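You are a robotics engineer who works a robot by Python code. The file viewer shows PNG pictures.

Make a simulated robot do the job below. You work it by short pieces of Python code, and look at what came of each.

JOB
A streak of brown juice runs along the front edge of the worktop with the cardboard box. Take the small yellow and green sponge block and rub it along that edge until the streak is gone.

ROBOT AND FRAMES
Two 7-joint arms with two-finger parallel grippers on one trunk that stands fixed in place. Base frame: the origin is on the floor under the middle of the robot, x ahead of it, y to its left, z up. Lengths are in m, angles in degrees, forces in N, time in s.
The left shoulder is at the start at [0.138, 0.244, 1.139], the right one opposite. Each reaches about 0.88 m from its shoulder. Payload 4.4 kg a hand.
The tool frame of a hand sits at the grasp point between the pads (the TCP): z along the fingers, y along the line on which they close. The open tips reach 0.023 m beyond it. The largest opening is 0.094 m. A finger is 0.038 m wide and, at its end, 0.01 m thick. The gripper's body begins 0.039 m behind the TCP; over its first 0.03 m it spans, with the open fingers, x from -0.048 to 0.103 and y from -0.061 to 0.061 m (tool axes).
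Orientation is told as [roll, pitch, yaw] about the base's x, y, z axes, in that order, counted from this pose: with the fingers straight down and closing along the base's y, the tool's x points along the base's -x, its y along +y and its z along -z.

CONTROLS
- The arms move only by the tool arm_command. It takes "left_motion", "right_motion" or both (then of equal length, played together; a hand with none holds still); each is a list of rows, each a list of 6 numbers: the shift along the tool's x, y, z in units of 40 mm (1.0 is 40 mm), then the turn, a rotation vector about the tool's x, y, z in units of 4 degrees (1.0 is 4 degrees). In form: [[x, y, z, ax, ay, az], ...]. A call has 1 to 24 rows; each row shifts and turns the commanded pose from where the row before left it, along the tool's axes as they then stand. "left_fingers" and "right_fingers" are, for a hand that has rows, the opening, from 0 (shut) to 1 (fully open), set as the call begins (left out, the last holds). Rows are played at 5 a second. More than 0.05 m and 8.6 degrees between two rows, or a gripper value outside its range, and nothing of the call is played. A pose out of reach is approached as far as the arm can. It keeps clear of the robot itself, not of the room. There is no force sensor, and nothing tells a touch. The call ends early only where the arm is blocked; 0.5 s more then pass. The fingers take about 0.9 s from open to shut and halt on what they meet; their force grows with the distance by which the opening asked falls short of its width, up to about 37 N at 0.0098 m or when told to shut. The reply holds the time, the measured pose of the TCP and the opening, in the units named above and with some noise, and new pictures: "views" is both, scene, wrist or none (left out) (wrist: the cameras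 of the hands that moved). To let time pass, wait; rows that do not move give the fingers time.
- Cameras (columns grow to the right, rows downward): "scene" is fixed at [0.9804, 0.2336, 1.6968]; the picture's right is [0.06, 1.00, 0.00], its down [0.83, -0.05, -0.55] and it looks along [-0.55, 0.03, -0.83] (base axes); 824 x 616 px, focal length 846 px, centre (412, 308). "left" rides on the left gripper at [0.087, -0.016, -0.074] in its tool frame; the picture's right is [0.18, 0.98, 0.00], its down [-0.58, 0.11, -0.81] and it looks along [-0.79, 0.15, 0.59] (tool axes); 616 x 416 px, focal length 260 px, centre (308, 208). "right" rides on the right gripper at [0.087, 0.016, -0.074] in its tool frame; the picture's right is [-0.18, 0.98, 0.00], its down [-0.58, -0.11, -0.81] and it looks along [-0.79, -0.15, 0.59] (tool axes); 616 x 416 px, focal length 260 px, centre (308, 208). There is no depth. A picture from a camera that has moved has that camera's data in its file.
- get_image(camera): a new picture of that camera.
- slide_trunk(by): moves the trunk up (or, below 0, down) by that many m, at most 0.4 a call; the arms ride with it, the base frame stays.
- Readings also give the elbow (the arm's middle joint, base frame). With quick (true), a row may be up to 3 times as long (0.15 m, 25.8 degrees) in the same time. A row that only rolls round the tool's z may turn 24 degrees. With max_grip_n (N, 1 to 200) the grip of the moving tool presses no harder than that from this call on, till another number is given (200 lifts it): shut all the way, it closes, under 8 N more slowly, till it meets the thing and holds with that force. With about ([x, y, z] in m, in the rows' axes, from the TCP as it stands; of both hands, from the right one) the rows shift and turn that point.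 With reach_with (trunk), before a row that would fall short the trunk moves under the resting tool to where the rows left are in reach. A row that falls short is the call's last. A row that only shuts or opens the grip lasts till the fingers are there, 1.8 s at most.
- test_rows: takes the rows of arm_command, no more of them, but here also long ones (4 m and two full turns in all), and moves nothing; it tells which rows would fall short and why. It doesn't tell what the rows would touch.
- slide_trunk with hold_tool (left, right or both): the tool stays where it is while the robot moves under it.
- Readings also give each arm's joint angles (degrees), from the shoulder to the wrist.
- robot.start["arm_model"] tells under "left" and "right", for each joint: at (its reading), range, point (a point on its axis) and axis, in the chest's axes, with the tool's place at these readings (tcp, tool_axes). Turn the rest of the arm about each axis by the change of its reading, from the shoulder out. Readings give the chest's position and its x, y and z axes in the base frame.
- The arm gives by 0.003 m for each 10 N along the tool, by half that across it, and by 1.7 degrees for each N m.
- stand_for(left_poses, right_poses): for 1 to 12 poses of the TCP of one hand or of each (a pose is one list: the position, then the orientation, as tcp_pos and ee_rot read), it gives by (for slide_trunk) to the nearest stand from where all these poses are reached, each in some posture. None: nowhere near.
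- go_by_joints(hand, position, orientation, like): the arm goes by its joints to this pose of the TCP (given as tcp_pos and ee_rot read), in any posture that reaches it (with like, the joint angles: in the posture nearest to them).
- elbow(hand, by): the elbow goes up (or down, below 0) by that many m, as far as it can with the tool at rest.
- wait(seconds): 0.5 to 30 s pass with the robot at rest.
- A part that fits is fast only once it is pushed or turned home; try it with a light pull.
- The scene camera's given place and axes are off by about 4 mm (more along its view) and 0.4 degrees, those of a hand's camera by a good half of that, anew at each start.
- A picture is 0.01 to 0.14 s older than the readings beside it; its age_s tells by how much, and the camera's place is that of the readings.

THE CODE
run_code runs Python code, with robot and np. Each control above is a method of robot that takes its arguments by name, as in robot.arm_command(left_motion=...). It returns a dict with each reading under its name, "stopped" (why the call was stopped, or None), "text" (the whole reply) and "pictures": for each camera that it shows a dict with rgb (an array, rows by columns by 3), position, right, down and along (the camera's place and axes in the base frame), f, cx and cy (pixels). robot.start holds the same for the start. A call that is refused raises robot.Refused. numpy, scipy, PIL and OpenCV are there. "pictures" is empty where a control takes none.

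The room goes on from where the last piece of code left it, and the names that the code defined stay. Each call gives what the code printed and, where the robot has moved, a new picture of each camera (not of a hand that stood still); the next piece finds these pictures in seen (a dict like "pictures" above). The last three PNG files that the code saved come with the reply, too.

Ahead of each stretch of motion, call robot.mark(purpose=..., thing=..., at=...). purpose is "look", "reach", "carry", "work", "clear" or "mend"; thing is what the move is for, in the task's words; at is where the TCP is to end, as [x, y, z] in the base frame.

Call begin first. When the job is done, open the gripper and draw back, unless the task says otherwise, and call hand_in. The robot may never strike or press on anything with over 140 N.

Request:
begin()

```text
The code runs in /workdir/runs/start0.
t: 0.0
left_tcp_pos: [0.3674, 0.4286, 1.1639]
left_ee_rot: [0.1, 0.0, 0.0]
left_grip_width: 0.0942
left_joint angles: [-17.7, 88.3, 74.8, 132.4, 117.5, -115.2, 43.5]
left_elbow: [0.1272, 0.6187, 1.1681]
right_tcp_pos: [0.4594, 0.0033, 1.1408]
right_ee_rot: [0.0, 0.0, 0.0]
right_grip_width: 0.0942
right_joint angles: [109.5, 40.3, -50.6, 122.5, -73.6, 107.6, -70.7]
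right_elbow: [0.5378, -0.3114, 1.1912]
trunk travel left (down, up): [-0.15, 0.238]
chest position: [0.124, -0.0003, 1.1427]
chest axes: [[0.931, -0.0002, -0.365], [0.0002, 1.0, 0.0], [0.365, -0.0001, 0.931]]
at 0 s; pictures: scene, right, left
```

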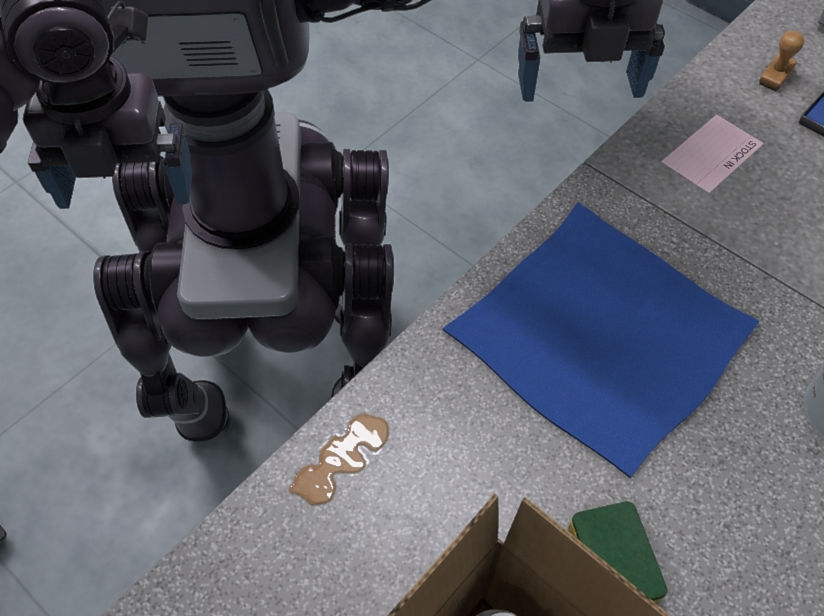

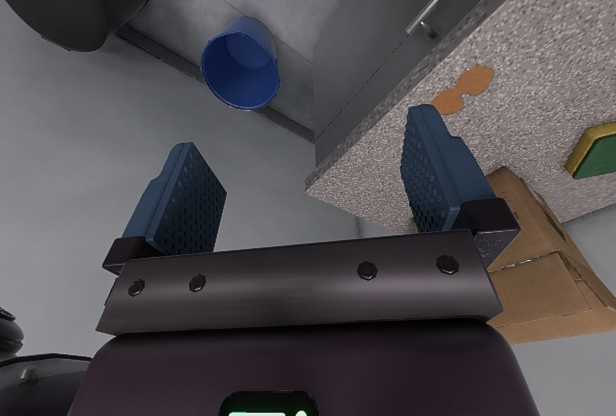

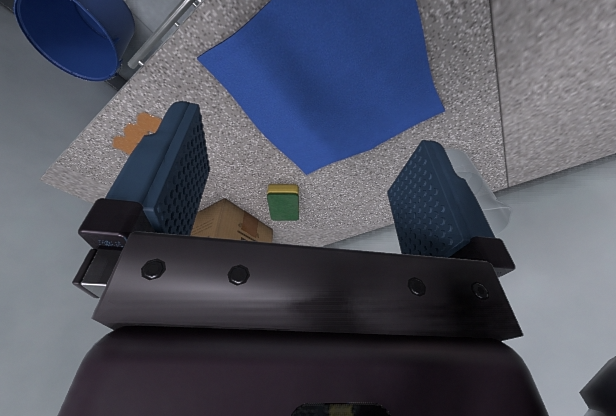

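```python
import numpy as np, cv2
from PIL import Image
print(robot.start.keys())
print(robot.start['text'])
P0=robot.start['pictures']
for k,p in P0.items():
    print(k,{a:b for a,b in p.items() if a!='rgb'})
    Image.fromarray(p['rgb']).save(f'/workdir/runs/start0/s0_{k}.png') if False else None
print(robot.start['arm_model'])
def crop(p,x0,y0,x1,y1,s,name):
    im=Image.fromarray(p['rgb']).crop((x0,y0,x1,y1)).resize((int((x1-x0)*s),int((y1-y0)*s)),Image.BICUBIC); im.save(name)
crop(P0['scene'],480,450,720,616,5,'a.png')
crop(P0['left'],220,150,340,260,8,'b.png')
crop(P0['right'],416,40,616,220,5,'c.png')
```

```text
dict_keys(['stopped', 'text', 't', 'left_tcp_pos', 'left_ee_rot', 'left_grip_width', 'left_joint angles', 'left_elbow', 'right_tcp_pos', 'right_ee_rot', 'right_grip_width', 'right_joint angles', 'right_elbow', 'trunk travel left (down, up)', 'chest position', 'chest axes', 'pictures', 'arm_model'])
t: 0.0
left_tcp_pos: [0.3674, 0.4286, 1.1639]
left_ee_rot: [0.1, 0.0, 0.0]
left_grip_width: 0.0942
left_joint angles: [-17.7, 88.3, 74.8, 132.4, 117.5, -115.2, 43.5]
left_elbow: [0.1272, 0.6187, 1.1681]
right_tcp_pos: [0.4594, 0.0033, 1.1408]
right_ee_rot: [0.0, 0.0, 0.0]
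right_grip_width: 0.0942
right_joint angles: [109.5, 40.3, -50.6, 122.5, -73.6, 107.6, -70.7]
right_elbow: [0.5378, -0.3114, 1.1912]
trunk travel left (down, up): [-0.15, 0.238]
chest position: [0.124, -0.0003, 1.1427]
chest axes: [[0.931, -0.0002, -0.365], [0.0002, 1.0, 0.0], [0.365, -0.0001, 0.931]]
scene {'position': array([0.9804, 0.2336, 1.6968]), 'right': array([0.0625, 0.998 , 0.    ]), 'down': array([ 0.8319, -0.0521, -0.5524]), 'along': array([-0.5513,  0.0345, -0.8336]), 'f': 846.2, 'cx': 412.0, 'cy': 308.0, 'age_s': 0.048}
right {'position': array([0.3712, 0.0219, 1.216 ]), 'right': array([ 1.842e-01,  9.829e-01, -3.000e-04]), 'down': array([ 0.5817, -0.1088,  0.8061]), 'along': array([ 0.7923, -0.1487, -0.5917]), 'f': 260.4, 'cx': 308.0, 'cy': 208.0, 'age_s': 0.048}
left {'position': array([0.2817, 0.4117, 1.2374]), 'right': array([-1.845e-01,  9.828e-01,  4.000e-04]), 'down': array([0.5816, 0.1089, 0.8061]), 'along': array([ 0.7923,  0.1489, -0.5917]), 'f': 260.4, 'cx': 308.0, 'cy': 208.0, 'age_s': 0.035}
{'left': {'at': [-17.68, 88.34, 74.79, 132.39, 117.53, -115.17, 43.54], 'range': [[-66.0, 170.0], [-23.0, 147.0], [-147.0, 147.0], [2.0, 144.0], [-164.0, 164.0], [-115.0, 115.0], [-172.0, 172.0]], 'point': [[0.02, 0.1708, 0.0], [0.0134, 0.2445, 0.001], [0.0023, 0.3562, -0.0006], [-0.0067, 0.6191, 0.0225], [0.0527, 0.5748, 0.1105], [0.1598, 0.4283, 0.2598], [0.1799, 0.4283, 0.2086]], 'axis': [[0.0, -0.9553, -0.2955], [0.9527, 0.0898, -0.2902], [0.0981, -0.9951, 0.0143], [0.8439, 0.0756, -0.5312], [-0.4557, 0.6234, -0.6354], [-0.6412, -0.725, -0.2515], [-0.365, -0.0002, 0.931]], 'slides': [False, False, False, False, False, False, False], 'tcp': [0.2189, 0.4283, 0.109], 'tool_axes': [[-0.931, -0.0003, -0.365], [-0.0003, 1.0, 0.0001], [0.365, 0.0002, -0.931]]},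 'right': {'at': [109.47, 40.3, -50.63, 122.54, -73.61, 107.56, -70.66], 'range': [[-66.0, 170.0], [-23.0, 147.0], [-147.0, 147.0], [2.0, 144.0], [-164.0, 164.0], [-115.0, 115.0], [-172.0, 172.0]], 'point': [[0.02, -0.1708, 0.0], [0.0406, -0.2362, 0.0278], [0.138, -0.2681, 0.0738], [0.3676, -0.3146, 0.1954], [0.3474, -0.2076, 0.2325], [0.2526, 0.0039, 0.2715], [0.2727, 0.0039, 0.2203]], 'axis': [[0.0, -0.9553, 0.2955], [0.3333, -0.2786, -0.9007], [0.8671, -0.2844, 0.4089], [-0.4924, -0.3665, 0.7894], [-0.4035, 0.8998, 0.1661], [-0.8788, -0.3305, -0.3443], [0.3647, 0.0002, -0.9311]], 'slides': [False, False, False, False, False, False, False], 'tcp': [0.3117, 0.0039, 0.1207], 'tool_axes': [[-0.9311, 0.0007, -0.3647], [0.0006, 1.0, 0.0004], [0.3647, 0.0002, -0.9311]]}}
at 0 s; pictures: a.png, b.png, c.png
```

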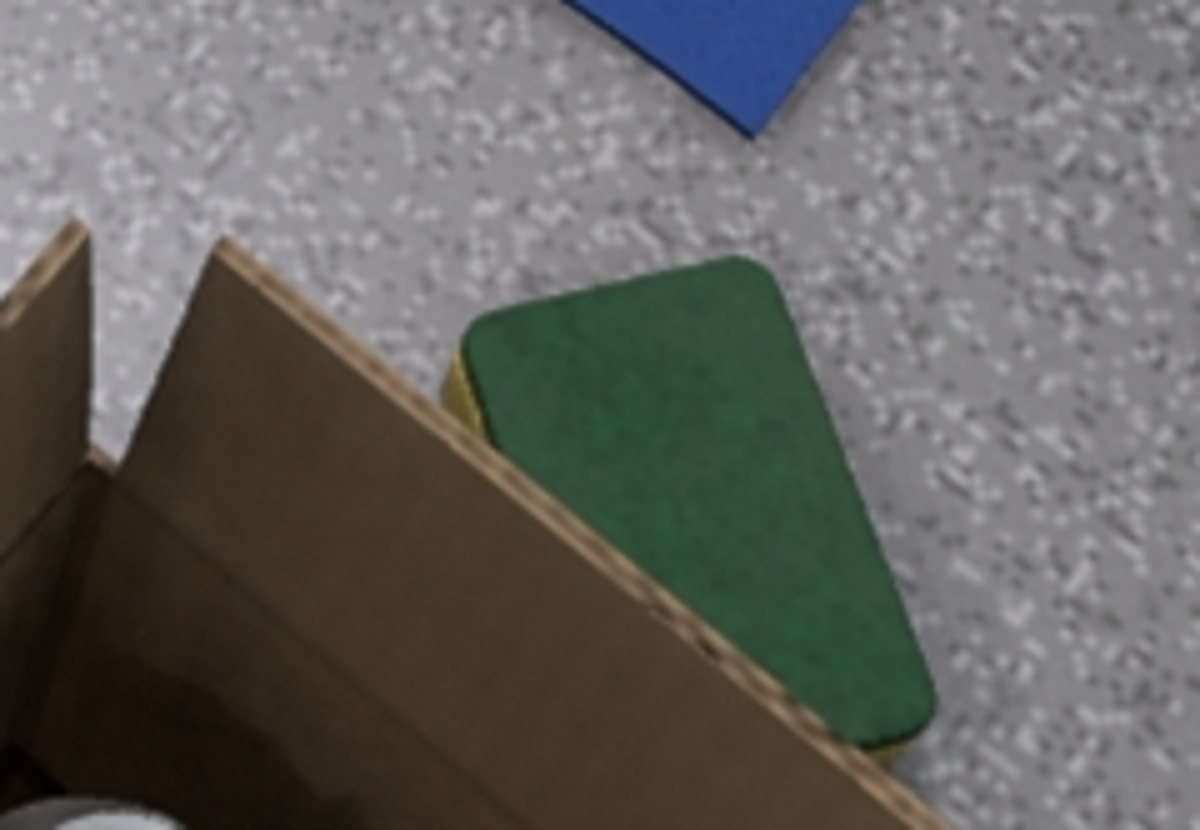

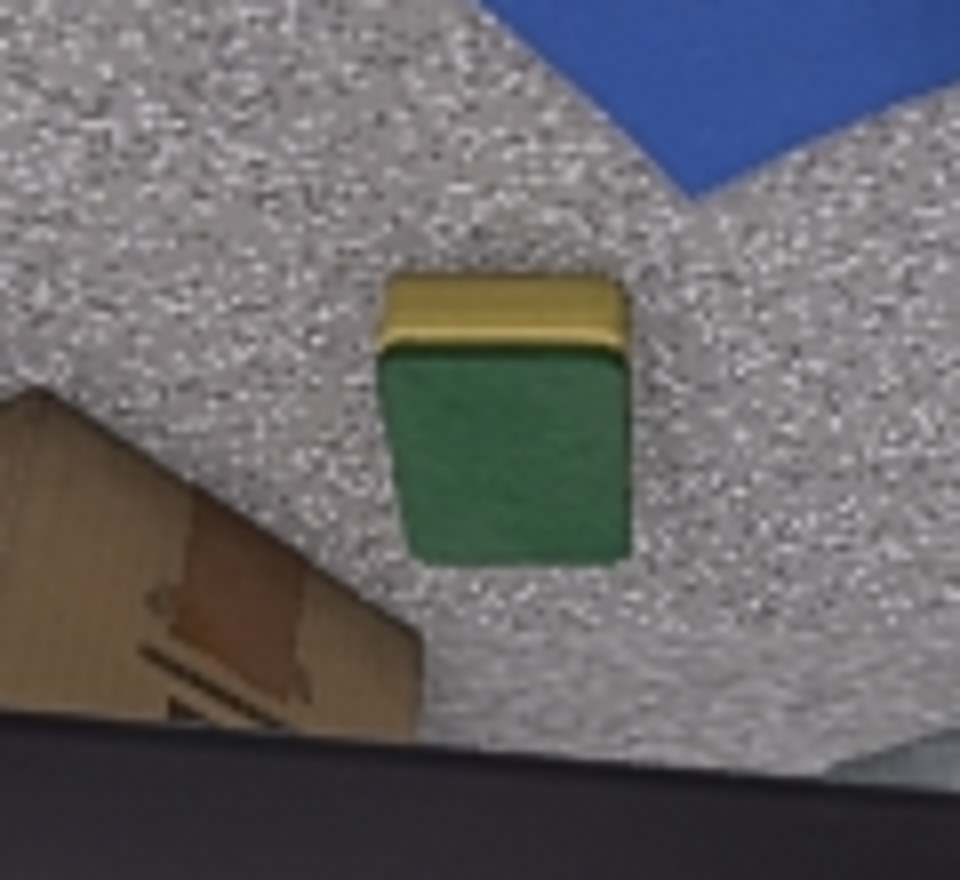

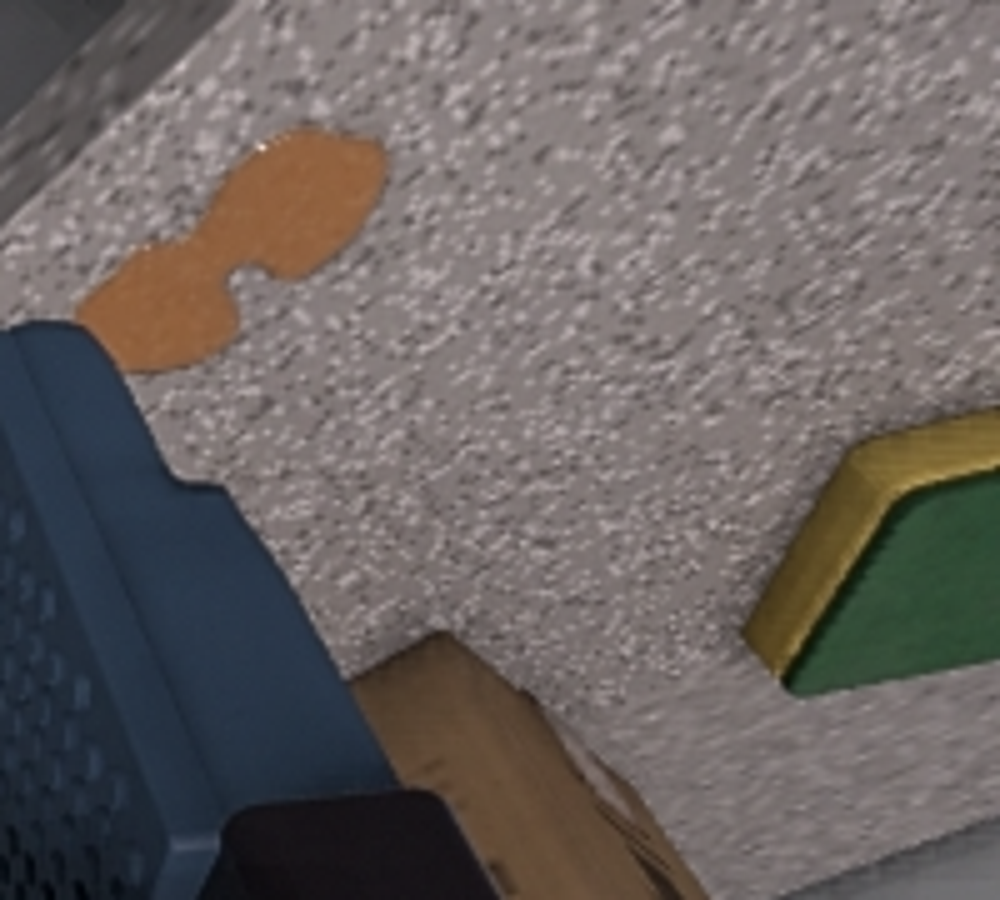

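```python
def ray(p,u,v):
    d=np.array(p['along'])+np.array(p['right'])*(u-p['cx'])/p['f']+np.array(p['down'])*(v-p['cy'])/p['f']
    return np.array(p['position']),d/np.linalg.norm(d)
def tri(*obs):
    A=np.zeros((3,3));b=np.zeros(3);R=[]
    for p,u,v in obs:
        o,d=ray(p,u,v);M=np.eye(3)-np.outer(d,d);A+=M;b+=M@o;R.append((o,M))
    x=np.linalg.solve(A,b)
    return x.round(4),[round(float(np.linalg.norm(M@(x-o))),4) for o,M in R]
def onz(p,u,v,z):
    o,d=ray(p,u,v);return o+d*(z-o[2])/d[2]
def proj(p,X):
    X=np.array(X)-p['position'];z=X@p['along']
    return np.array([p['cx']+p['f']*(X@p['right'])/z,p['cy']+p['f']*(X@p['down'])/z])
S,L,R=P0['scene'],P0['left'],P0['right']
print('cloth near sponge',tri((S,630.6,477),(L,306.8,175.2)))
print('cloth left',tri((S,443,328),(L,197,57)))
print('cloth right',tri((S,759,322),(L,445,111)))
print('sponge top near-right',tri((S,572,514),(L,267,193.5),(R,594,139.5)))
print('sponge top near-left',tri((S,632,500),(L,299,194)))
print('sponge top far-left',tri((S,669,595),(L,299,220.7)))
print('sponge top far-right',tri((L,271.5,220.7),(R,573,179.5)))
print('box bottom corner',tri((L,224.5,198),(R,504,166)))
print('streak notch',tri((S,362,446),(R,465.5,93)))
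print('table corner',tri((L,41,180),(R,305,187)))
crop(S,270,390,420,520,7,'a.png')
crop(L,20,40,240,260,5,'b.png')
crop(R,440,130,616,360,5,'c.png')
```

```text
cloth near sponge (array([0.6588, 0.4797, 0.8741]), [0.0004, 0.0004])
cloth left (array([0.4652, 0.2995, 0.8742]), [0.0021, 0.0021])
cloth right (array([0.4784, 0.6683, 0.8707]), [0.0005, 0.0005])
sponge top near-right (array([0.7039, 0.4053, 0.8972]), [0.0027, 0.0004, 0.0028])
sponge top near-left (array([0.6918, 0.4694, 0.8978]), [0.0007, 0.0007])
sponge top far-left (array([0.7853, 0.484 , 0.9007]), [0.0009, 0.0009])
sponge top far-right (array([0.7955, 0.4217, 0.9015]), [0.0005, 0.0005])
box bottom corner (array([0.7693, 0.3116, 0.8719]), [0.0006, 0.0006])
streak notch (array([0.6062, 0.2029, 0.871 ]), [0.0013, 0.0013])
table corner (array([ 0.7737, -0.0585,  0.8675]), [0.0053, 0.0053])
at 0 s; pictures: a.png, b.png, c.png
```

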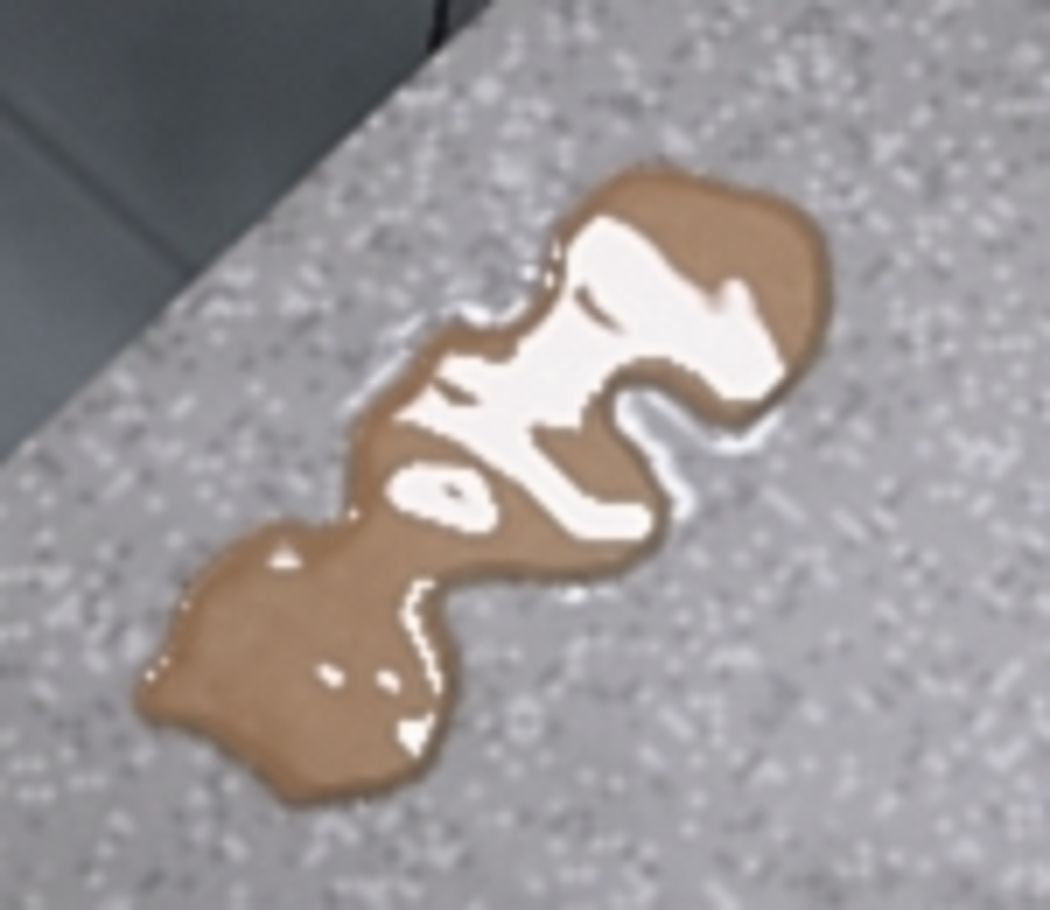

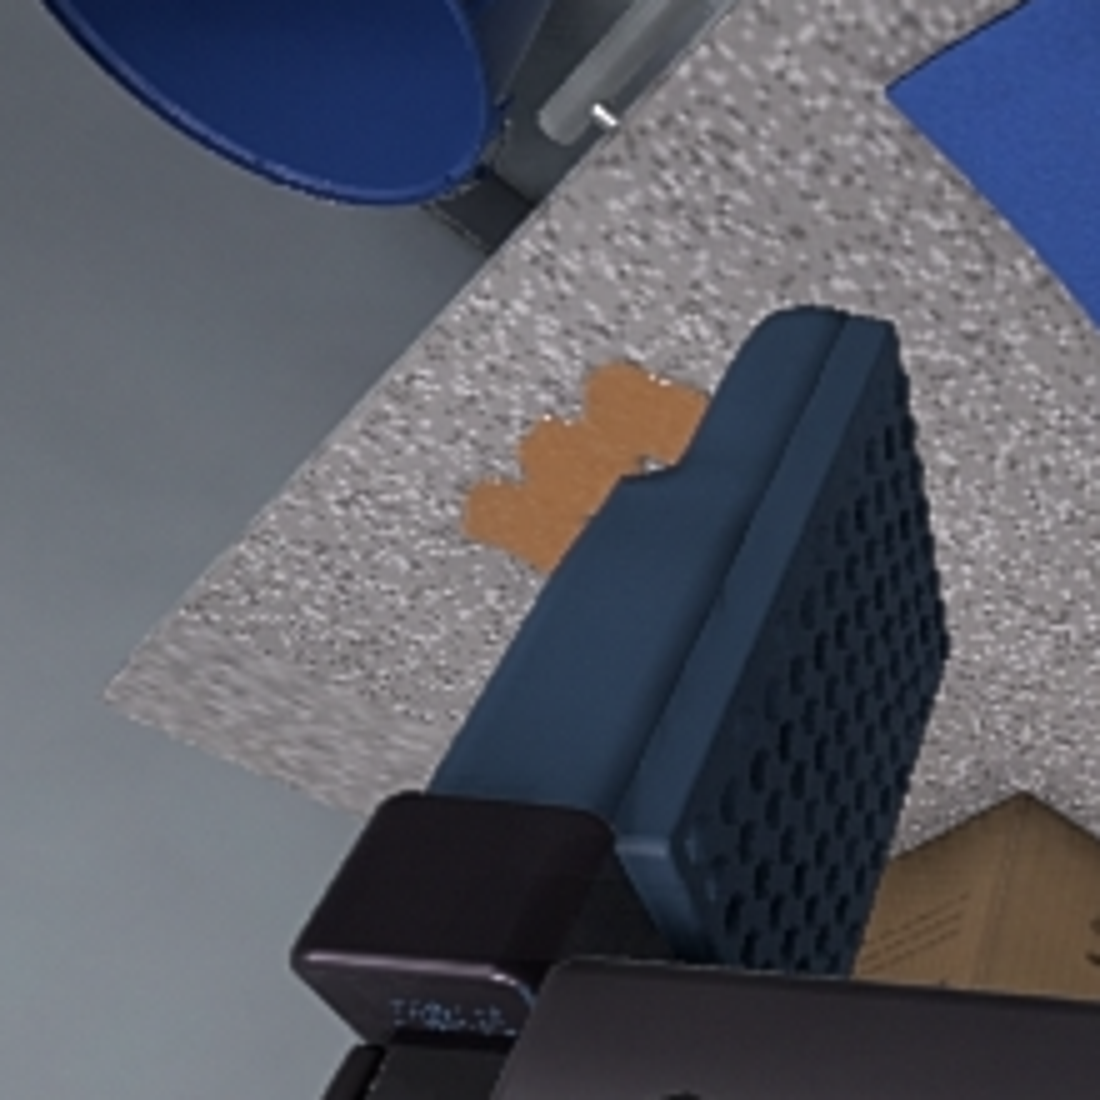

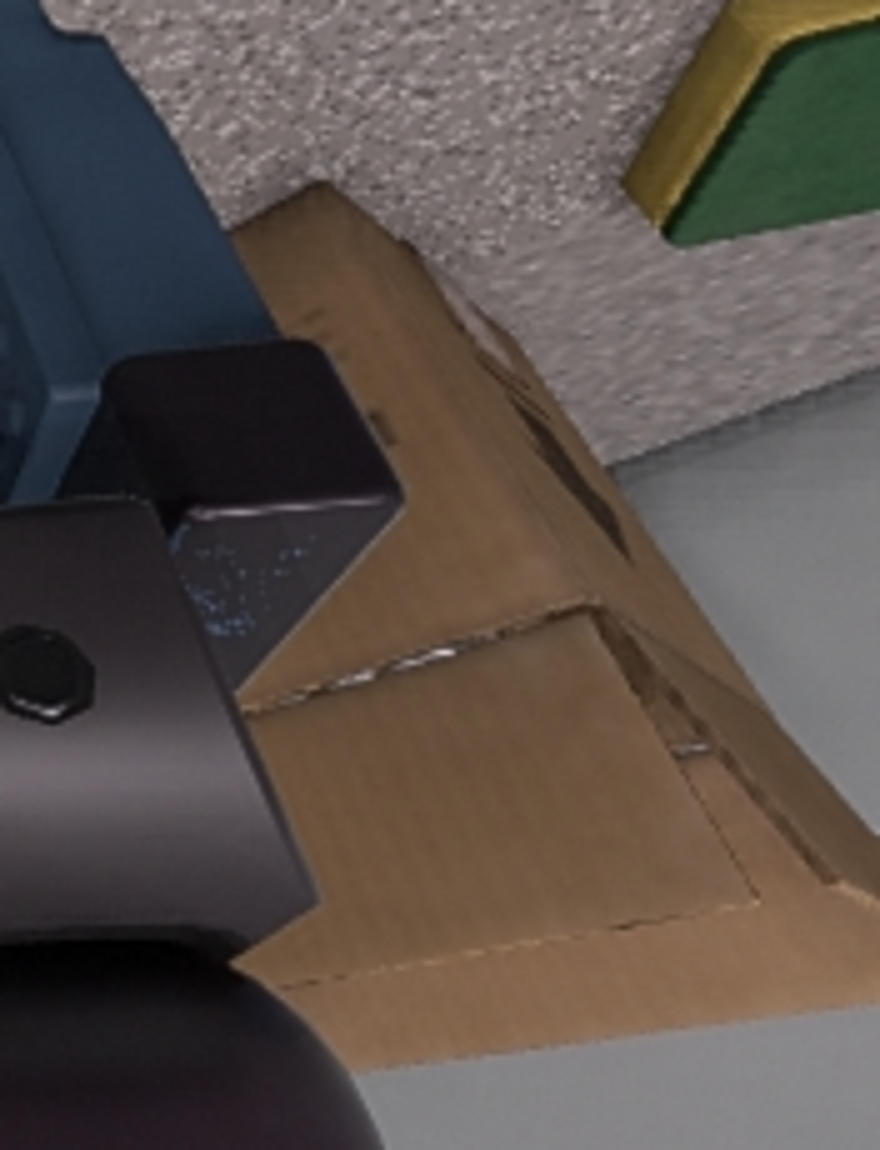

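```python
ZT=0.871
print('box top corner',tri((S,498.5,540),(R,558,251)))
print('front flap tip',tri((S,495.5,494),(R,592,310.5)))
f1,_=tri((S,524.5,497),(R,607,306.5));print('side flap tip',f1,_)
print('side flap edge far pt',onz(S,668,616,f1[2]))
print('front flap edge far pt',onz(S,390,612,f1[2]))
print('box bottom far',onz(L,272.5,229,ZT))
for nm,(u,v) in dict(e1=(104,616),e2=(340,390),e3=(585,163),e4=(750,2)).items(): print(nm,onz(S,u,v,ZT).round(4))
for nm,(u,v) in dict(a=(289,490),b=(312,505),c=(334,492),d=(365,464),e=(388,430),f=(363,413),g=(320,452),h=(307,465)).items(): print(nm,onz(S,u,v,ZT).round(4))
print('jug',onz(S,808,400,ZT),onz(L,505,228,ZT),onz(L,470,155,ZT))
# top-down ortho composite
def ortho(p,z,x0=0.35,x1=1.0,y0=-0.1,y1=0.8,res=0.001):
    xs=np.arange(x1,x0,-res);ys=np.arange(y1,y0,-res)
    X,Y=np.meshgrid(xs,ys,indexing='ij');Q=np.stack([X,Y,np.full_like(X,z)],-1)-p['position']
    d=Q@p['along'];u=p['cx']+p['f']*(Q@p['right'])/d;v=p['cy']+p['f']*(Q@p['down'])/d
    u[d<=0]=-1
    return cv2.remap(p['rgb'],(u-0.5).astype('f4'),(v-0.5).astype('f4'),cv2.INTER_LINEAR)
Image.fromarray(ortho(S,ZT)).save('a.png');Image.fromarray(ortho(L,ZT)).save('b.png');Image.fromarray(ortho(R,ZT)).save('c.png')
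```

```text
box top corner (array([0.7708, 0.3141, 1.0439]), [0.0006, 0.0006])
front flap tip (array([0.7647, 0.3058, 1.1276]), [0.0003, 0.0003])
side flap tip [0.7668 0.3262 1.1233] [0.0007, 0.0007]
side flap edge far pt [0.85313746 0.40956423 1.1233    ]
front flap edge far pt [0.83922032 0.22795216 1.1233    ]
box bottom far [0.882938   0.42818438 0.871     ]
e1 [ 0.7639 -0.0439  0.871 ]
e2 [0.5373 0.182  0.871 ]
e3 [0.2193 0.5101 0.871 ]
e4 [-0.0973  0.8225  0.871 ]
a [0.6496 0.128  0.871 ]
b [0.6671 0.1516 0.871 ]
c [0.6547 0.174  0.871 ]
d [0.626  0.2066 0.871 ]
e [0.5887 0.2324 0.871 ]
f [0.5669 0.2064 0.871 ]
g [0.6096 0.1598 0.871 ]
h [0.6234 0.1463 0.871 ]
jug [0.58156664 0.69182118 0.871     ] [0.76428933 1.03503379 0.871     ] [0.55286507 0.76967883 0.871     ]
at 0 s; pictures: a.png, b.png, c.png
```

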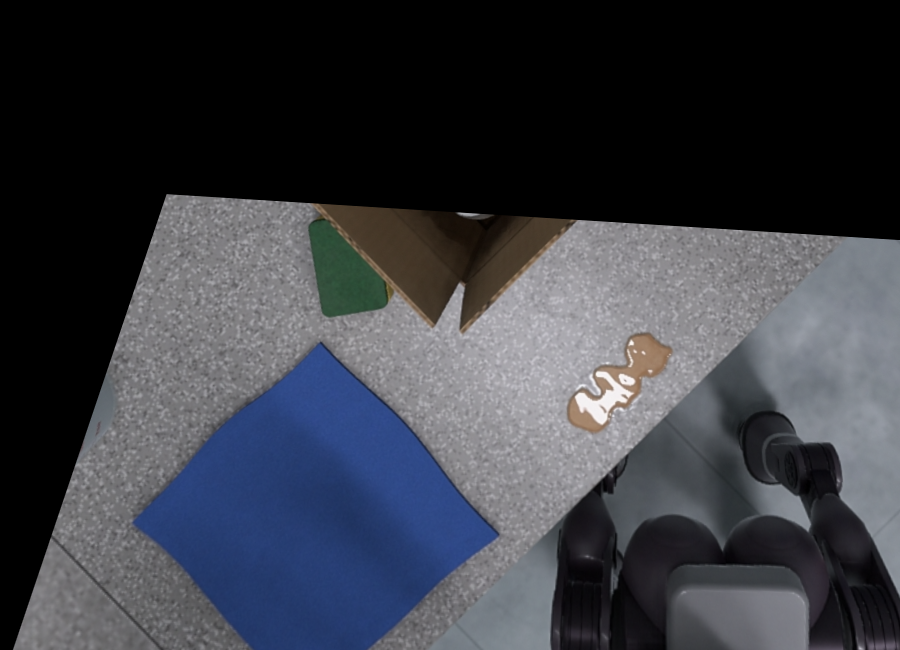

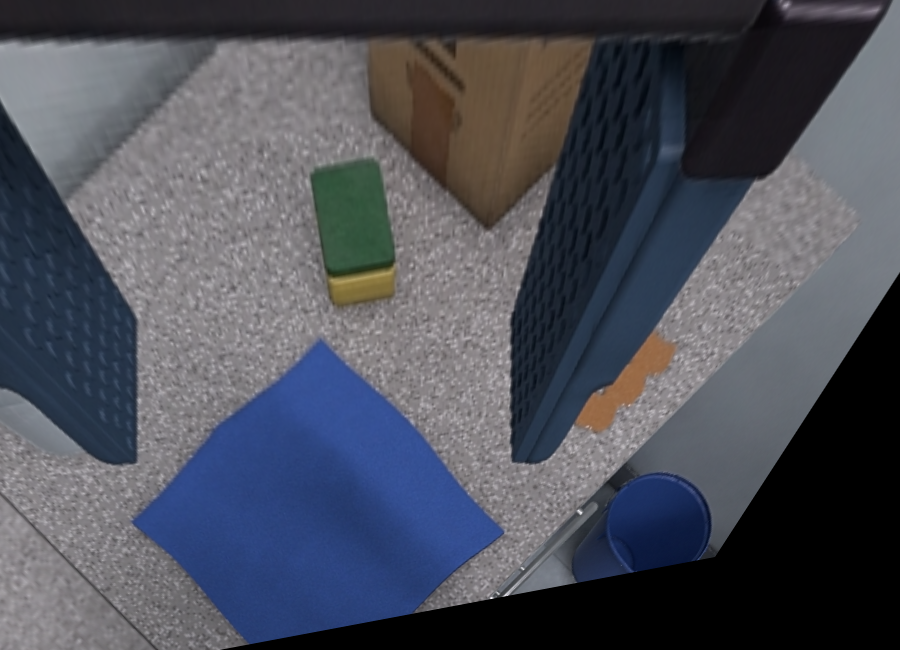

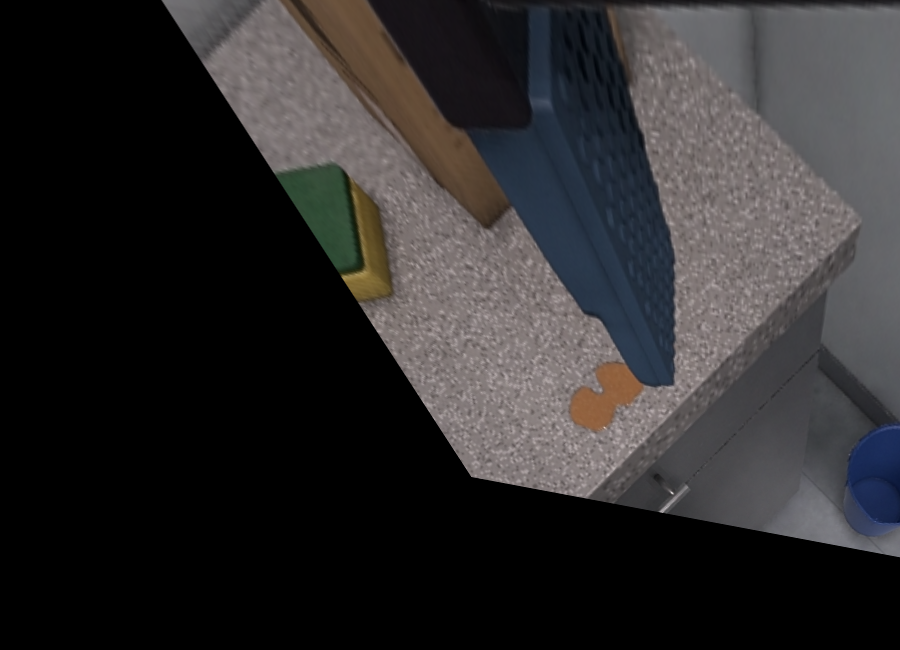

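```python
from scipy.spatial.transform import Rotation as Rot, Slerp
from scipy.interpolate import CubicSpline
R0=np.diag([-1.,1,-1])
def Rof(rpy): return Rot.from_euler('xyz',rpy,degrees=True).as_matrix()@R0
def rpyof(Rm): return Rot.from_matrix(Rm@R0.T).as_euler('xyz',degrees=True)
cmd={'p':np.array(robot.start['left_tcp_pos']),'R':Rof([0,0,0])}
def rows_for(poses,c=None):
    c=c or cmd;p,Rm=c['p'].copy(),c['R'].copy();rows=[]
    for q,Q in poses:
        rows.append(list(Rm.T@(np.array(q)-p)/0.04)+list(np.degrees(Rot.from_matrix(Rm.T@Q).as_rotvec())/4))
        p,Rm=np.array(q),Q
    return [[float(x) for x in r] for r in rows]
def path(pts,rpy0,rpy1,n,turn=(0,1),ease=True):
    # Bezier through control points, arc-length timed with soft start and stop
    pts=np.array(pts,float);t=np.linspace(0,1,400)[:,None];B=np.repeat(pts[None],400,0)
    while B.shape[1]>1: B=B[:,:-1]*(1-t[:,None])+B[:,1:]*t[:,None]
    B=B[:,0];s=np.r_[0,np.cumsum(np.linalg.norm(np.diff(B,axis=0),axis=1))]
    k=np.arange(n)+0.5;w=np.minimum(1,np.minimum(k,n-k)/min(3,n/2)) if ease else np.ones(n)
    w=np.maximum(w,0.25);fr=np.cumsum(w)/w.sum();out=[]
    sl=Slerp([0,1],Rot.from_matrix([Rof(rpy0),Rof(rpy1)]))
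    for f_ in fr:
        q=np.array([np.interp(f_*s[-1],s,B[:,i]) for i in range(3)])
        out.append((q,sl(float(np.clip((f_-turn[0])/(turn[1]-turn[0]),0,1))).as_matrix()))
    return out
def show(r):
    print({k:r[k] for k in ['stopped','t','left_tcp_pos','left_ee_rot','left_grip_width','left_joint angles','left_elbow','chest position'] if k in r})
def go(poses,**kw):
    r=robot.arm_command(left_motion=rows_for(poses),**kw)
    cmd['p'],cmd['R']=np.array(poses[-1][0]),poses[-1][1];show(r);print('cmd',cmd['p'].round(4),rpyof(cmd['R']).round(1));return r
C=np.array([0.744,0.445]);YAW=9.5
fv=np.array([np.cos(np.radians(YAW)),np.sin(np.radians(YAW))])
nv=np.array([0.706,0.708]);ev=np.array([-0.708,0.706])
def W(n,e,z): return np.r_[nv*n+ev*e,z]
pre=np.r_[C-0.03*fv,0.975]
A=path([cmd['p'],[0.56,0.435,1.13],[0.67,0.435,1.05],pre],[0,0,0],[0,0,YAW],14)
rows=rows_for(A);print(np.abs(np.array(rows)).max(0),max(np.linalg.norm(r[:3]) for r in rows))
print(robot.test_rows(left_motion=rows)['text'])
T=[(pre,Rof([0,0,YAW])),(np.r_[C,0.904],Rof([0,0,YAW])),(np.r_[C-0.05*fv,0.96],Rof([0,0,YAW])),(W(0.566,-0.2,0.95),Rof([0,0,45])),(W(0.566,-0.2,0.9),Rof([0,0,45])),(W(0.566,-0.42,0.9),Rof([0,0,45]))]
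print(robot.test_rows(left_motion=rows_for(T))['text'])
crop(S,0,0,240,230,4,'a.png');crop(S,480,0,720,130,4,'b.png')
```

```text
[0.87945237 0.05930543 0.62092522 0.         0.         0.21268657] 0.9102700624935217
every row is in reach
left hand would fall short: row 2, 6 (row 2: joint 1, 2 at its end (1 is at the shoulder); short by 0.021 m and 0.0 degrees; another posture of the arm reaches the last pose; with reach_with the robot looks for a place from which the rows are in reach)
at 0 s; pictures: scene, a.png, b.png
```

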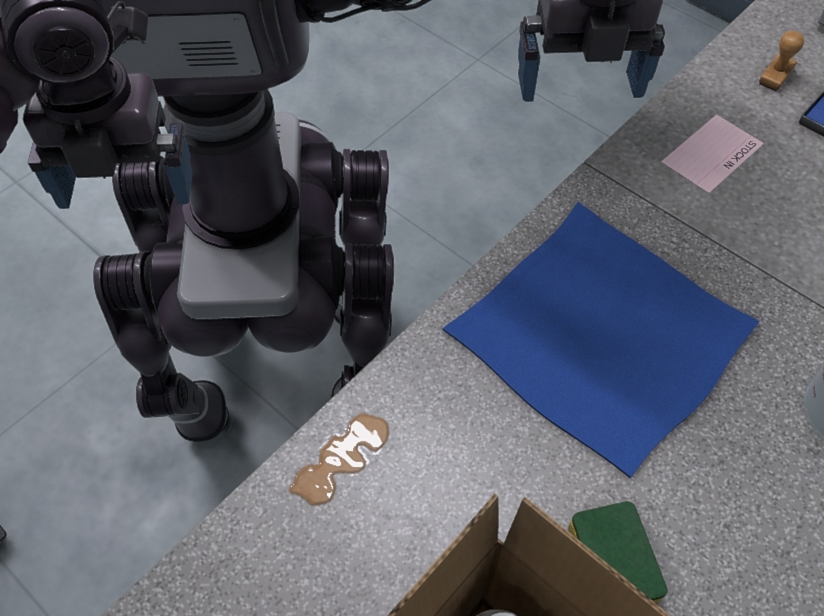

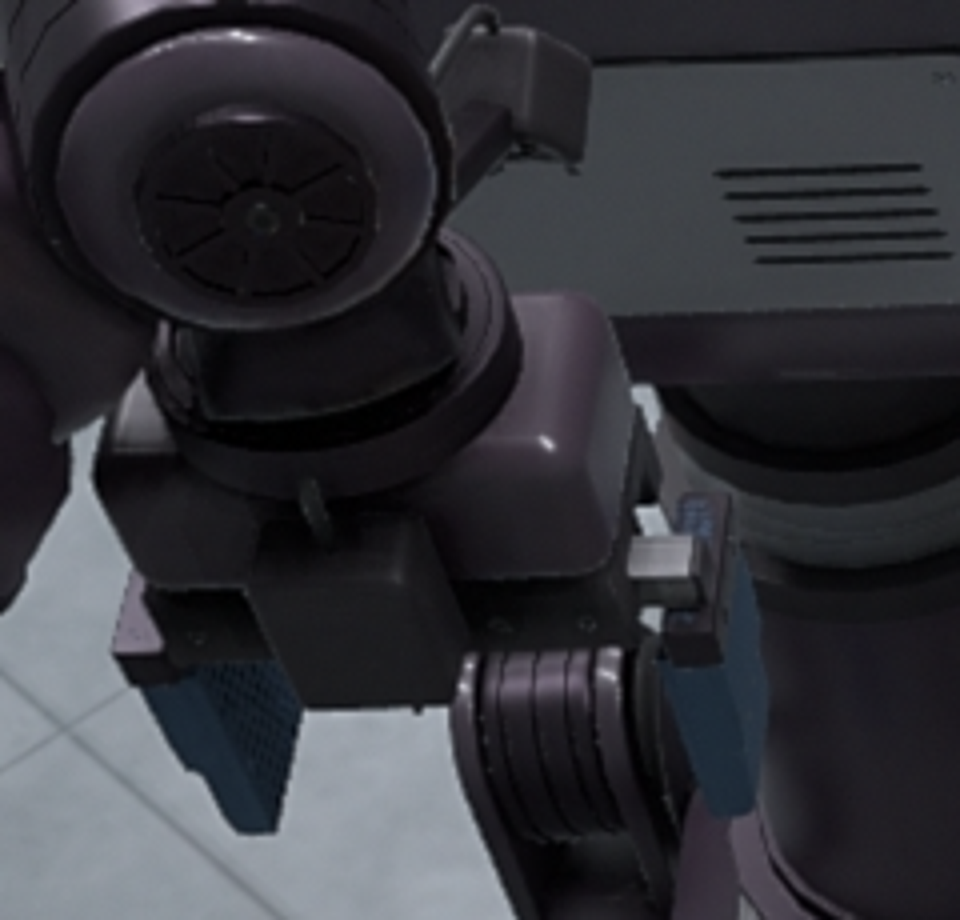

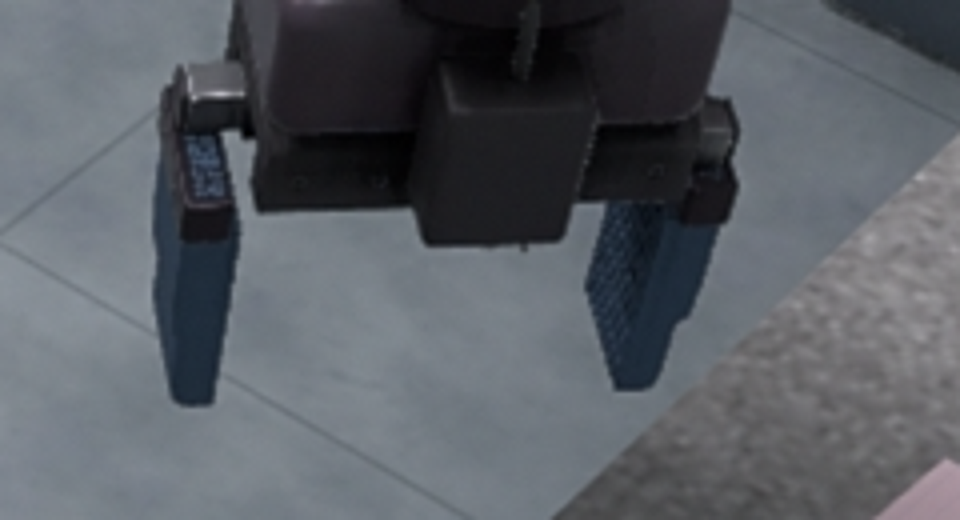

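```python
print(robot.test_rows(left_motion=rows_for(A+T[1:]))['text'])
print(robot.stand_for(left_poses=[[float(x) for x in np.r_[q,rpyof(Q)]] for q,Q in T])['text'])
M=robot.start['arm_model']['left']
CP=np.array(robot.start['chest position']);CA=np.array(robot.start['chest axes']).T
def fk(q,M=M,CP=CP,CA=CA):
    Rm=np.eye(3);t=np.zeros(3);pts=[];axs=[]
    for i in range(7):
        a=np.array(M['axis'][i]);a/=np.linalg.norm(a);p=np.array(M['point'][i])
        pts.append(CP+CA@(Rm@p+t));axs.append(CA@Rm@a)
        Ri=Rot.from_rotvec(a*np.radians(q[i]-M['at'][i])).as_matrix()
        t=t+Rm@(p-Ri@p);Rm=Rm@Ri
    return CP+CA@(Rm@np.array(M['tcp'])+t),CA@Rm@np.array(M['tool_axes']).T,np.array(pts)
print(fk(M['at']))
from scipy.optimize import least_squares
lo,hi=np.array(M['range']).T
def ik(p,Rm,q0,w=1e-4,**kw):
    def f(q):
        a,b,_=fk(q,**kw);return np.r_[(a-p)*100,Rot.from_matrix(b@Rm.T).as_rotvec()*20,w*(q-q0)]
    s=least_squares(f,np.clip(q0,lo+.1,hi-.1),bounds=(lo,hi));return s.x,np.linalg.norm(s.fun[:6])
q=np.array(M['at'])
for p_,Q in A+T[1:]:
    q,e=ik(p_,Q,q,w=2e-3);print(p_.round(3),q.round(0),round(e,3),fk(q)[2][3].round(3))
```

```text
left hand would fall short: row 15, 19 (row 15: joint 1, 2 at its end (1 is at the shoulder); short by 0.02 m and 0.0 degrees; another posture of the arm reaches the last pose; with reach_with the robot looks for a place from which the rows are in reach)
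by: -0.1
(array([0.36766656, 0.42794532, 1.1642805 ]), array([[-9.99986060e-01, -4.28000000e-05,  4.00000000e-08],
       [-7.73000000e-05,  1.00000005e+00,  2.20100000e-04],
       [ 2.38120634e-17,  2.02600000e-04, -9.99986000e-01]]), array([[0.14265416, 0.170496  , 1.1354    ],
       [0.1368893 , 0.24419722, 1.13874   ],
       [0.12599354, 0.3558996 , 1.1413019 ],
       [0.12609862, 0.61879909, 1.166093  ],
       [0.21351116, 0.57447841, 1.22634   ],
       [0.36768646, 0.42794206, 1.3262468 ],
       [0.36771156, 0.42794316, 1.2712431 ]]))
[0.376 0.429 1.162] [ -18.   89.   74.  131.  117. -114.   43.] 0.0 [0.13  0.619 1.17 ]
[0.394 0.429 1.159] [ -18.   91.   71.  129.  115. -112.   42.] 0.0 [0.138 0.618 1.181]
[0.424 0.43  1.152] [ -19.   95.   68.  126.  113. -108.   41.] 0.0 [0.154 0.615 1.198]
[0.459 0.431 1.143] [ -21.  100.   64.  121.  111. -102.   39.] 0.0 [0.173 0.609 1.219]
[0.494 0.432 1.132] [-23. 105.  60. 117. 110. -97.  38.] 0.0 [0.195 0.601 1.241]
[0.528 0.433 1.119] [-26. 110.  58. 112. 110. -92.  36.] 0.0 [0.219 0.59  1.26 ]
[0.561 0.434 1.104] [-29. 115.  55. 106. 111. -86.  34.] 0.0 [0.245 0.576 1.277]
[0.593 0.435 1.087] [-33. 121.  54. 101. 112. -81.  32.] 0.0 [0.272 0.56  1.289]
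[0.624 0.436 1.067] [-37. 126.  53.  95. 114. -77.  30.] 0.0 [0.301 0.543 1.295]
[0.653 0.436 1.045] [-42. 131.  53.  89. 117. -73.  28.] 0.0 [0.329 0.526 1.294]
[0.679 0.438 1.021] [-47. 136.  53.  82. 119. -70.  25.] 0.0 [0.356 0.508 1.287]
[0.699 0.439 0.998] [-51. 139.  54.  77. 121. -68.  23.] 0.0 [0.377 0.495 1.276]
[0.71  0.44  0.983] [-54. 142.  54.  74. 122. -66.  22.] 0.0 [0.389 0.487 1.268]
[0.714 0.44  0.975] [-55. 143.  54.  73. 123. -66.  22.] 0.0 [0.394 0.483 1.263]
[0.744 0.445 0.904] [-66. 147.  59.  65. 122. -59.  19.] 1.23 [0.417 0.472 1.22 ]
[0.695 0.437 0.96 ] [-57. 139.  58.  78. 118. -65.  26.] 0.0 [0.381 0.499 1.257]
[0.541 0.26  0.95 ] [-47. 137.  56. 121. 101. -58. 105.] 0.002 [0.364 0.5   1.289]
[0.541 0.26  0.9  ] [-52. 141.  54. 119.  96. -52. 107.] 0.0 [0.386 0.488 1.272]
[0.697 0.104 0.9  ] [-66. 147.  78. 105.  96. -49. 104.] 11.409 [0.419 0.467 1.229]
at 0 s; pictures: scene
```

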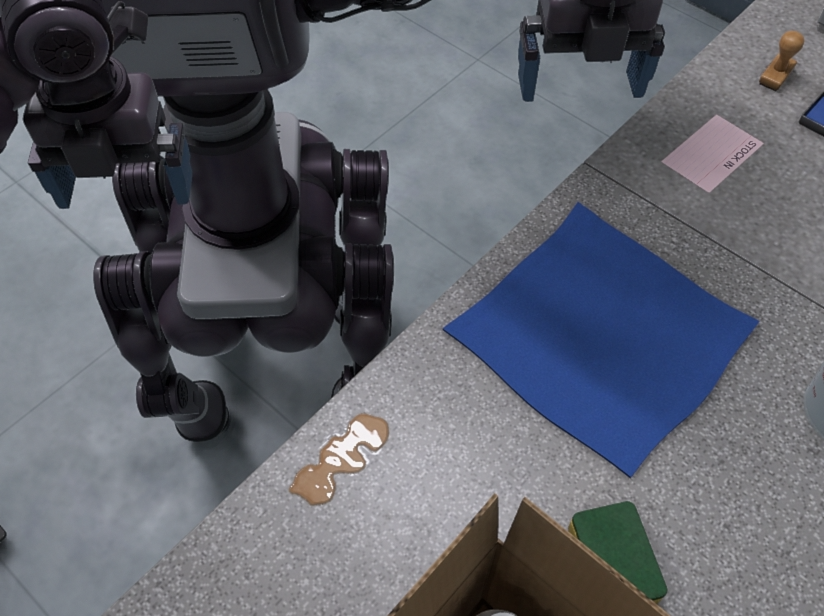

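```python
np.set_printoptions(suppress=True,linewidth=160)
rng=np.random.default_rng(0)
sols=[]
for i in range(60):
    q0=rng.uniform(lo,hi);q,e=ik(pre,Rof([0,0,YAW]),q0,w=1e-5)
    if e<0.02: sols.append(q)
sols.sort(key=lambda q:(q[5]>0,q[0]))
for q in sols: print(q.round(0),fk(q)[2][3].round(3),round(np.min(np.minimum(q-lo,hi-q))))
```

```text
[  61.   57.   -9.   82.   60. -115.   26.] [0.399 0.502 1.005] 0
[  61.   57.   -9.   82.   60. -115.   26.] [0.399 0.502 1.005] 0
[  61.   57.   -9.   82.   60. -115.   26.] [0.399 0.502 1.005] 0
[  61.   58.   -9.   82.   60. -115.   26.] [0.399 0.503 1.006] 0
[  62.   62.  -16.   82.   66. -110.   28.] [0.394 0.518 1.029] 5
[  62.   63.  -17.   82.   67. -110.   29.] [0.393 0.52  1.033] 5
[  63.   64.  -19.   82.   69. -108.   29.] [0.392 0.524 1.04 ] 7
[ 72.  75. -41.  83.  84. -95.  32.] [0.385 0.545 1.108] 20
[ 76.  77. -48.  83.  87. -92.  33.] [0.384 0.546 1.125] 23
[ 85.  80. -63.  83.  93. -86.  33.] [0.385 0.546 1.16 ] 29
[ 87.  81. -67.  83.  95. -85.  33.] [0.385 0.546 1.168] 30
[ 88.  81. -68.  83.  95. -84.  32.] [0.385 0.545 1.171] 31
[ 95.  82. -79.  83.  99. -80.  32.] [0.387 0.542 1.191] 35
[105.   3.  93.  83. -78. -99. -54.] [0.532 0.149 1.087] 16
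[ 120.   81. -116.   83.  112.  -68.   28.] [0.398 0.517 1.258] 31
[120.   7. 116.  83. -96. -82. -54.] [0.536 0.146 1.183] 30
[ 127.   78. -128.   83.  118.  -63.   26.] [0.405 0.503 1.28 ] 19
[ 136.   21.  143.   83. -123.  -60.  -47.] [0.52  0.2   1.295] 4
[ 138.   23.  147.   83. -128.  -57.  -44.] [0.516 0.213 1.308] 0
[  62.   62.  -15.   82. -114.  111. -152.] [0.394 0.516 1.027] 4
[  62.   63.  -17.   82. -113.  110. -152.] [0.393 0.519 1.032] 5
[  66.   69.  -27.   82. -105.  103. -149.] [0.388 0.535 1.067] 12
[  73.   76.  -43.   83.  -95.   95. -148.] [0.385 0.545 1.113] 20
[  74.   76.  -44.   83.  -95.   94. -148.] [0.385 0.546 1.116] 21
[ 90.   5.  71.  83. 121. 115. 133.] [0.515 0.188 1.006] 0
[ 95.   4.  78.  83. 114. 110. 130.] [0.522 0.172 1.031] 5
[ 98.   3.  82.  83. 111. 107. 129.] [0.525 0.164 1.047] 8
[ 100.   82.  -86.   83.  -79.   78. -148.] [0.389 0.539 1.205] 24
[101.   3.  87.  83. 107. 104. 128.] [0.528 0.157 1.063] 11
[ 103.   82.  -90.   83.  -77.   76. -149.] [0.39  0.537 1.212] 23
[108.   3.  98.  83.  99.  96. 126.] [0.534 0.146 1.106] 19
[ 108.   82.  -98.   83.  -75.   74. -149.] [0.392 0.532 1.226] 23
[ 109.   82.  -99.   83.  -74.   73. -149.] [0.392 0.531 1.228] 23
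[116.   5. 110.  83.  89.  87. 125.] [0.536 0.143 1.157] 28
[ 118.   81. -113.   83.  -69.   69. -151.] [0.397 0.52  1.253] 21
[ 121.   80. -118.   83.  -67.   67. -152.] [0.399 0.515 1.261] 20
[128.  12. 128.  83.  74.  72. 128.] [0.532 0.162 1.236] 19
[131.  15. 134.  83.  68.  67. 129.] [0.528 0.174 1.26 ] 13
[132.  16. 136.  83.  66.  66. 130.] [0.527 0.179 1.267] 11
[135.  20. 142.  83.  59.  61. 133.] [0.521 0.196 1.291] 5
[138.  23. 147.  83.  52.  57. 136.] [0.516 0.213 1.308] 0
[138.  23. 147.  83.  52.  57. 136.] [0.516 0.213 1.308] 0
[138.  23. 147.  83.  52.  57. 136.] [0.516 0.213 1.308] 0
at 0 s; pictures: none, as the robot has not moved
```

```python
qs=np.array(M['at'])
for like in ([76,77,-48,83,87,-92,33],[85,80,-63,83,93,-86,33]):
    qg,e=ik(pre,Rof([0,0,YAW]),np.array(like,float),w=1e-3)
    print('goal',qg.round(1))
    for s in np.linspace(0,1,11):
        p_,Q,pts=fk(qs+(qg-qs)*s);print(round(s,1),p_.round(3),rpyof(Q).round(0),'elbow',pts[3].round(3),'wrist',pts[5].round(3),'e',round(p_[:2]@ev,3))
    q=qg
    for p_,Q in T[1:]:
        q,e=ik(p_,Q,q,w=2e-3);print(p_.round(3),q.round(0),round(e,3),fk(q)[2][3].round(3))
```

```text
goal [ 75.9  77.  -48.2  82.9  86.9 -92.2  32.6]
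0.0 [0.368 0.428 1.164] [ 0. -0.  0.] elbow [0.126 0.619 1.166] wrist [0.368 0.428 1.326] e 0.042
0.1 [0.401 0.44  1.149] [-5. -0.  2.] elbow [0.143 0.62  1.145] wrist [0.4   0.455 1.31 ] e 0.026
0.2 [0.437 0.449 1.13 ] [-10.  -0.   5.] elbow [0.164 0.62  1.126] wrist [0.434 0.476 1.289] e 0.008
0.3 [0.474 0.455 1.108] [-13.   0.   6.] elbow [0.187 0.617 1.11 ] wrist [0.471 0.491 1.266] e -0.015
0.4 [0.512 0.457 1.084] [-15.   1.   8.] elbow [0.214 0.613 1.098] wrist [0.509 0.498 1.24 ] e -0.04
0.5 [0.55  0.454 1.059] [-16.   2.   8.] elbow [0.243 0.606 1.09 ] wrist [0.548 0.498 1.215] e -0.069
0.6 [0.586 0.449 1.035] [-15.   3.   9.] elbow [0.273 0.597 1.087] wrist [0.587 0.492 1.191] e -0.098
0.7 [0.621 0.443 1.013] [-13.   3.   9.] elbow [0.303 0.587 1.089] wrist [0.623 0.481 1.171] e -0.127
0.8 [0.654 0.438 0.995] [-10.   3.   9.] elbow [0.332 0.575 1.096] wrist [0.657 0.467 1.154] e -0.154
0.9 [0.685 0.436 0.981] [-6.  2. 10.] elbow [0.36  0.561 1.108] wrist [0.687 0.452 1.142] e -0.177
1.0 [0.714 0.44  0.975] [-0. -0. 10.] elbow [0.384 0.547 1.125] wrist [0.714 0.44  1.137] e -0.195
[0.744 0.445 0.904] [ 74.  70. -51.  73.  83. -87.  28.] 0.0 [0.407 0.525 1.09 ]
[0.695 0.437 0.96 ] [ 73.  79. -48.  88.  88. -90.  35.] 0.0 [0.369 0.557 1.125]
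[0.541 0.26  0.95 ] [ 69.  78. -47. 127.  85. -91. 110.] 0.001 [0.365 0.558 1.111]
[0.541 0.26  0.9  ] [ 65.  76. -50. 126.  79. -87. 109.] 0.0 [0.363 0.556 1.086]
[0.697 0.104 0.9  ] [ 85.  45. -58.  91.  75. -94. 105.] 0.001 [0.5   0.39  1.048]
goal [ 84.8  80.3 -63.   83.2  93.1 -86.   32.6]
0.0 [0.368 0.428 1.164] [ 0. -0.  0.] elbow [0.126 0.619 1.166] wrist [0.368 0.428 1.326] e 0.042
0.1 [0.404 0.436 1.146] [-6.  0.  2.] elbow [0.146 0.62  1.146] wrist [0.403 0.452 1.307] e 0.022
0.2 [0.441 0.44  1.125] [-11.   1.   3.] elbow [0.17  0.619 1.128] wrist [0.442 0.47  1.284] e -0.002
0.3 [0.48  0.44  1.102] [-14.   2.   4.] elbow [0.196 0.616 1.114] wrist [0.481 0.481 1.259] e -0.029
0.4 [0.519 0.437 1.077] [-16.   3.   5.] elbow [0.225 0.611 1.105] wrist [0.522 0.484 1.232] e -0.059
0.5 [0.557 0.432 1.052] [-17.   3.   6.] elbow [0.255 0.604 1.101] wrist [0.562 0.48  1.207] e -0.09
0.6 [0.593 0.425 1.029] [-16.   4.   7.] elbow [0.285 0.595 1.102] wrist [0.599 0.472 1.183] e -0.12
0.7 [0.627 0.42  1.007] [-14.   4.   7.] elbow [0.314 0.584 1.109] wrist [0.634 0.461 1.164] e -0.148
0.8 [0.659 0.419 0.99 ] [-11.   4.   8.] elbow [0.341 0.573 1.121] wrist [0.665 0.451 1.148] e -0.17
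0.9 [0.688 0.425 0.978] [-6.  2.  9.] elbow [0.365 0.56  1.138] wrist [0.692 0.443 1.139] e -0.187
1.0 [0.714 0.44  0.975] [ 0.  0. 10.] elbow [0.385 0.546 1.16 ] wrist [0.714 0.44  1.137] e -0.195
[0.744 0.445 0.904] [ 82.  73. -65.  73.  90. -81.  28.] 0.0 [0.411 0.526 1.123]
[0.695 0.437 0.96 ] [ 82.  83. -63.  88.  93. -83.  35.] 0.0 [0.371 0.556 1.16 ]
[0.541 0.26  0.95 ] [ 81.  83. -62. 128.  88. -83. 110.] 0.001 [0.368 0.557 1.156]
[0.541 0.26  0.9  ] [ 77.  80. -65. 126.  81. -79. 111.] 0.0 [0.372 0.555 1.131]
[0.697 0.104 0.9  ] [ 91.  48. -69.  91.  81. -86. 107.] 0.001 [0.507 0.394 1.088]
at 0 s; pictures: none, as the robot has not moved
```

```python
robot.mark(purpose='reach',thing='yellow and green sponge block',at=[float(C[0]),float(C[1]),0.904])
r=robot.go_by_joints(hand='left',position=[float(x) for x in pre],orientation=[0,0,YAW],like=[78,78,-52,83,88,-90,33])
print(r['text']);cmd['p']=pre.copy();cmd['R']=Rof([0,0,YAW])
```

```text
t: 5.1
left_tcp_pos: [0.7155, 0.4408, 0.9749]
left_ee_rot: [-0.1, 0.0, 9.2]
left_grip_width: 0.0942
left_joint angles: [77.7, 78.1, -51.0, 83.3, 88.5, -90.9, 32.6]
left_elbow: [0.3847, 0.5493, 1.1314]
right_tcp_pos: [0.4595, 0.0033, 1.1407]
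right_ee_rot: [0.0, 0.0, 0.0]
right_grip_width: 0.0942
right_joint angles: [109.7, 40.3, -50.5, 122.6, -73.5, 107.6, -70.5]
right_elbow: [0.5408, -0.3135, 1.1907]
trunk travel left (down, up): [-0.15, 0.238]
chest position: [0.1253, -0.0007, 1.1416]
chest axes: [[0.9299, 0.0, -0.3678], [0.0, 1.0, 0.0], [0.3678, 0.0, 0.9299]]
at 5 s; pictures: scene, left
```

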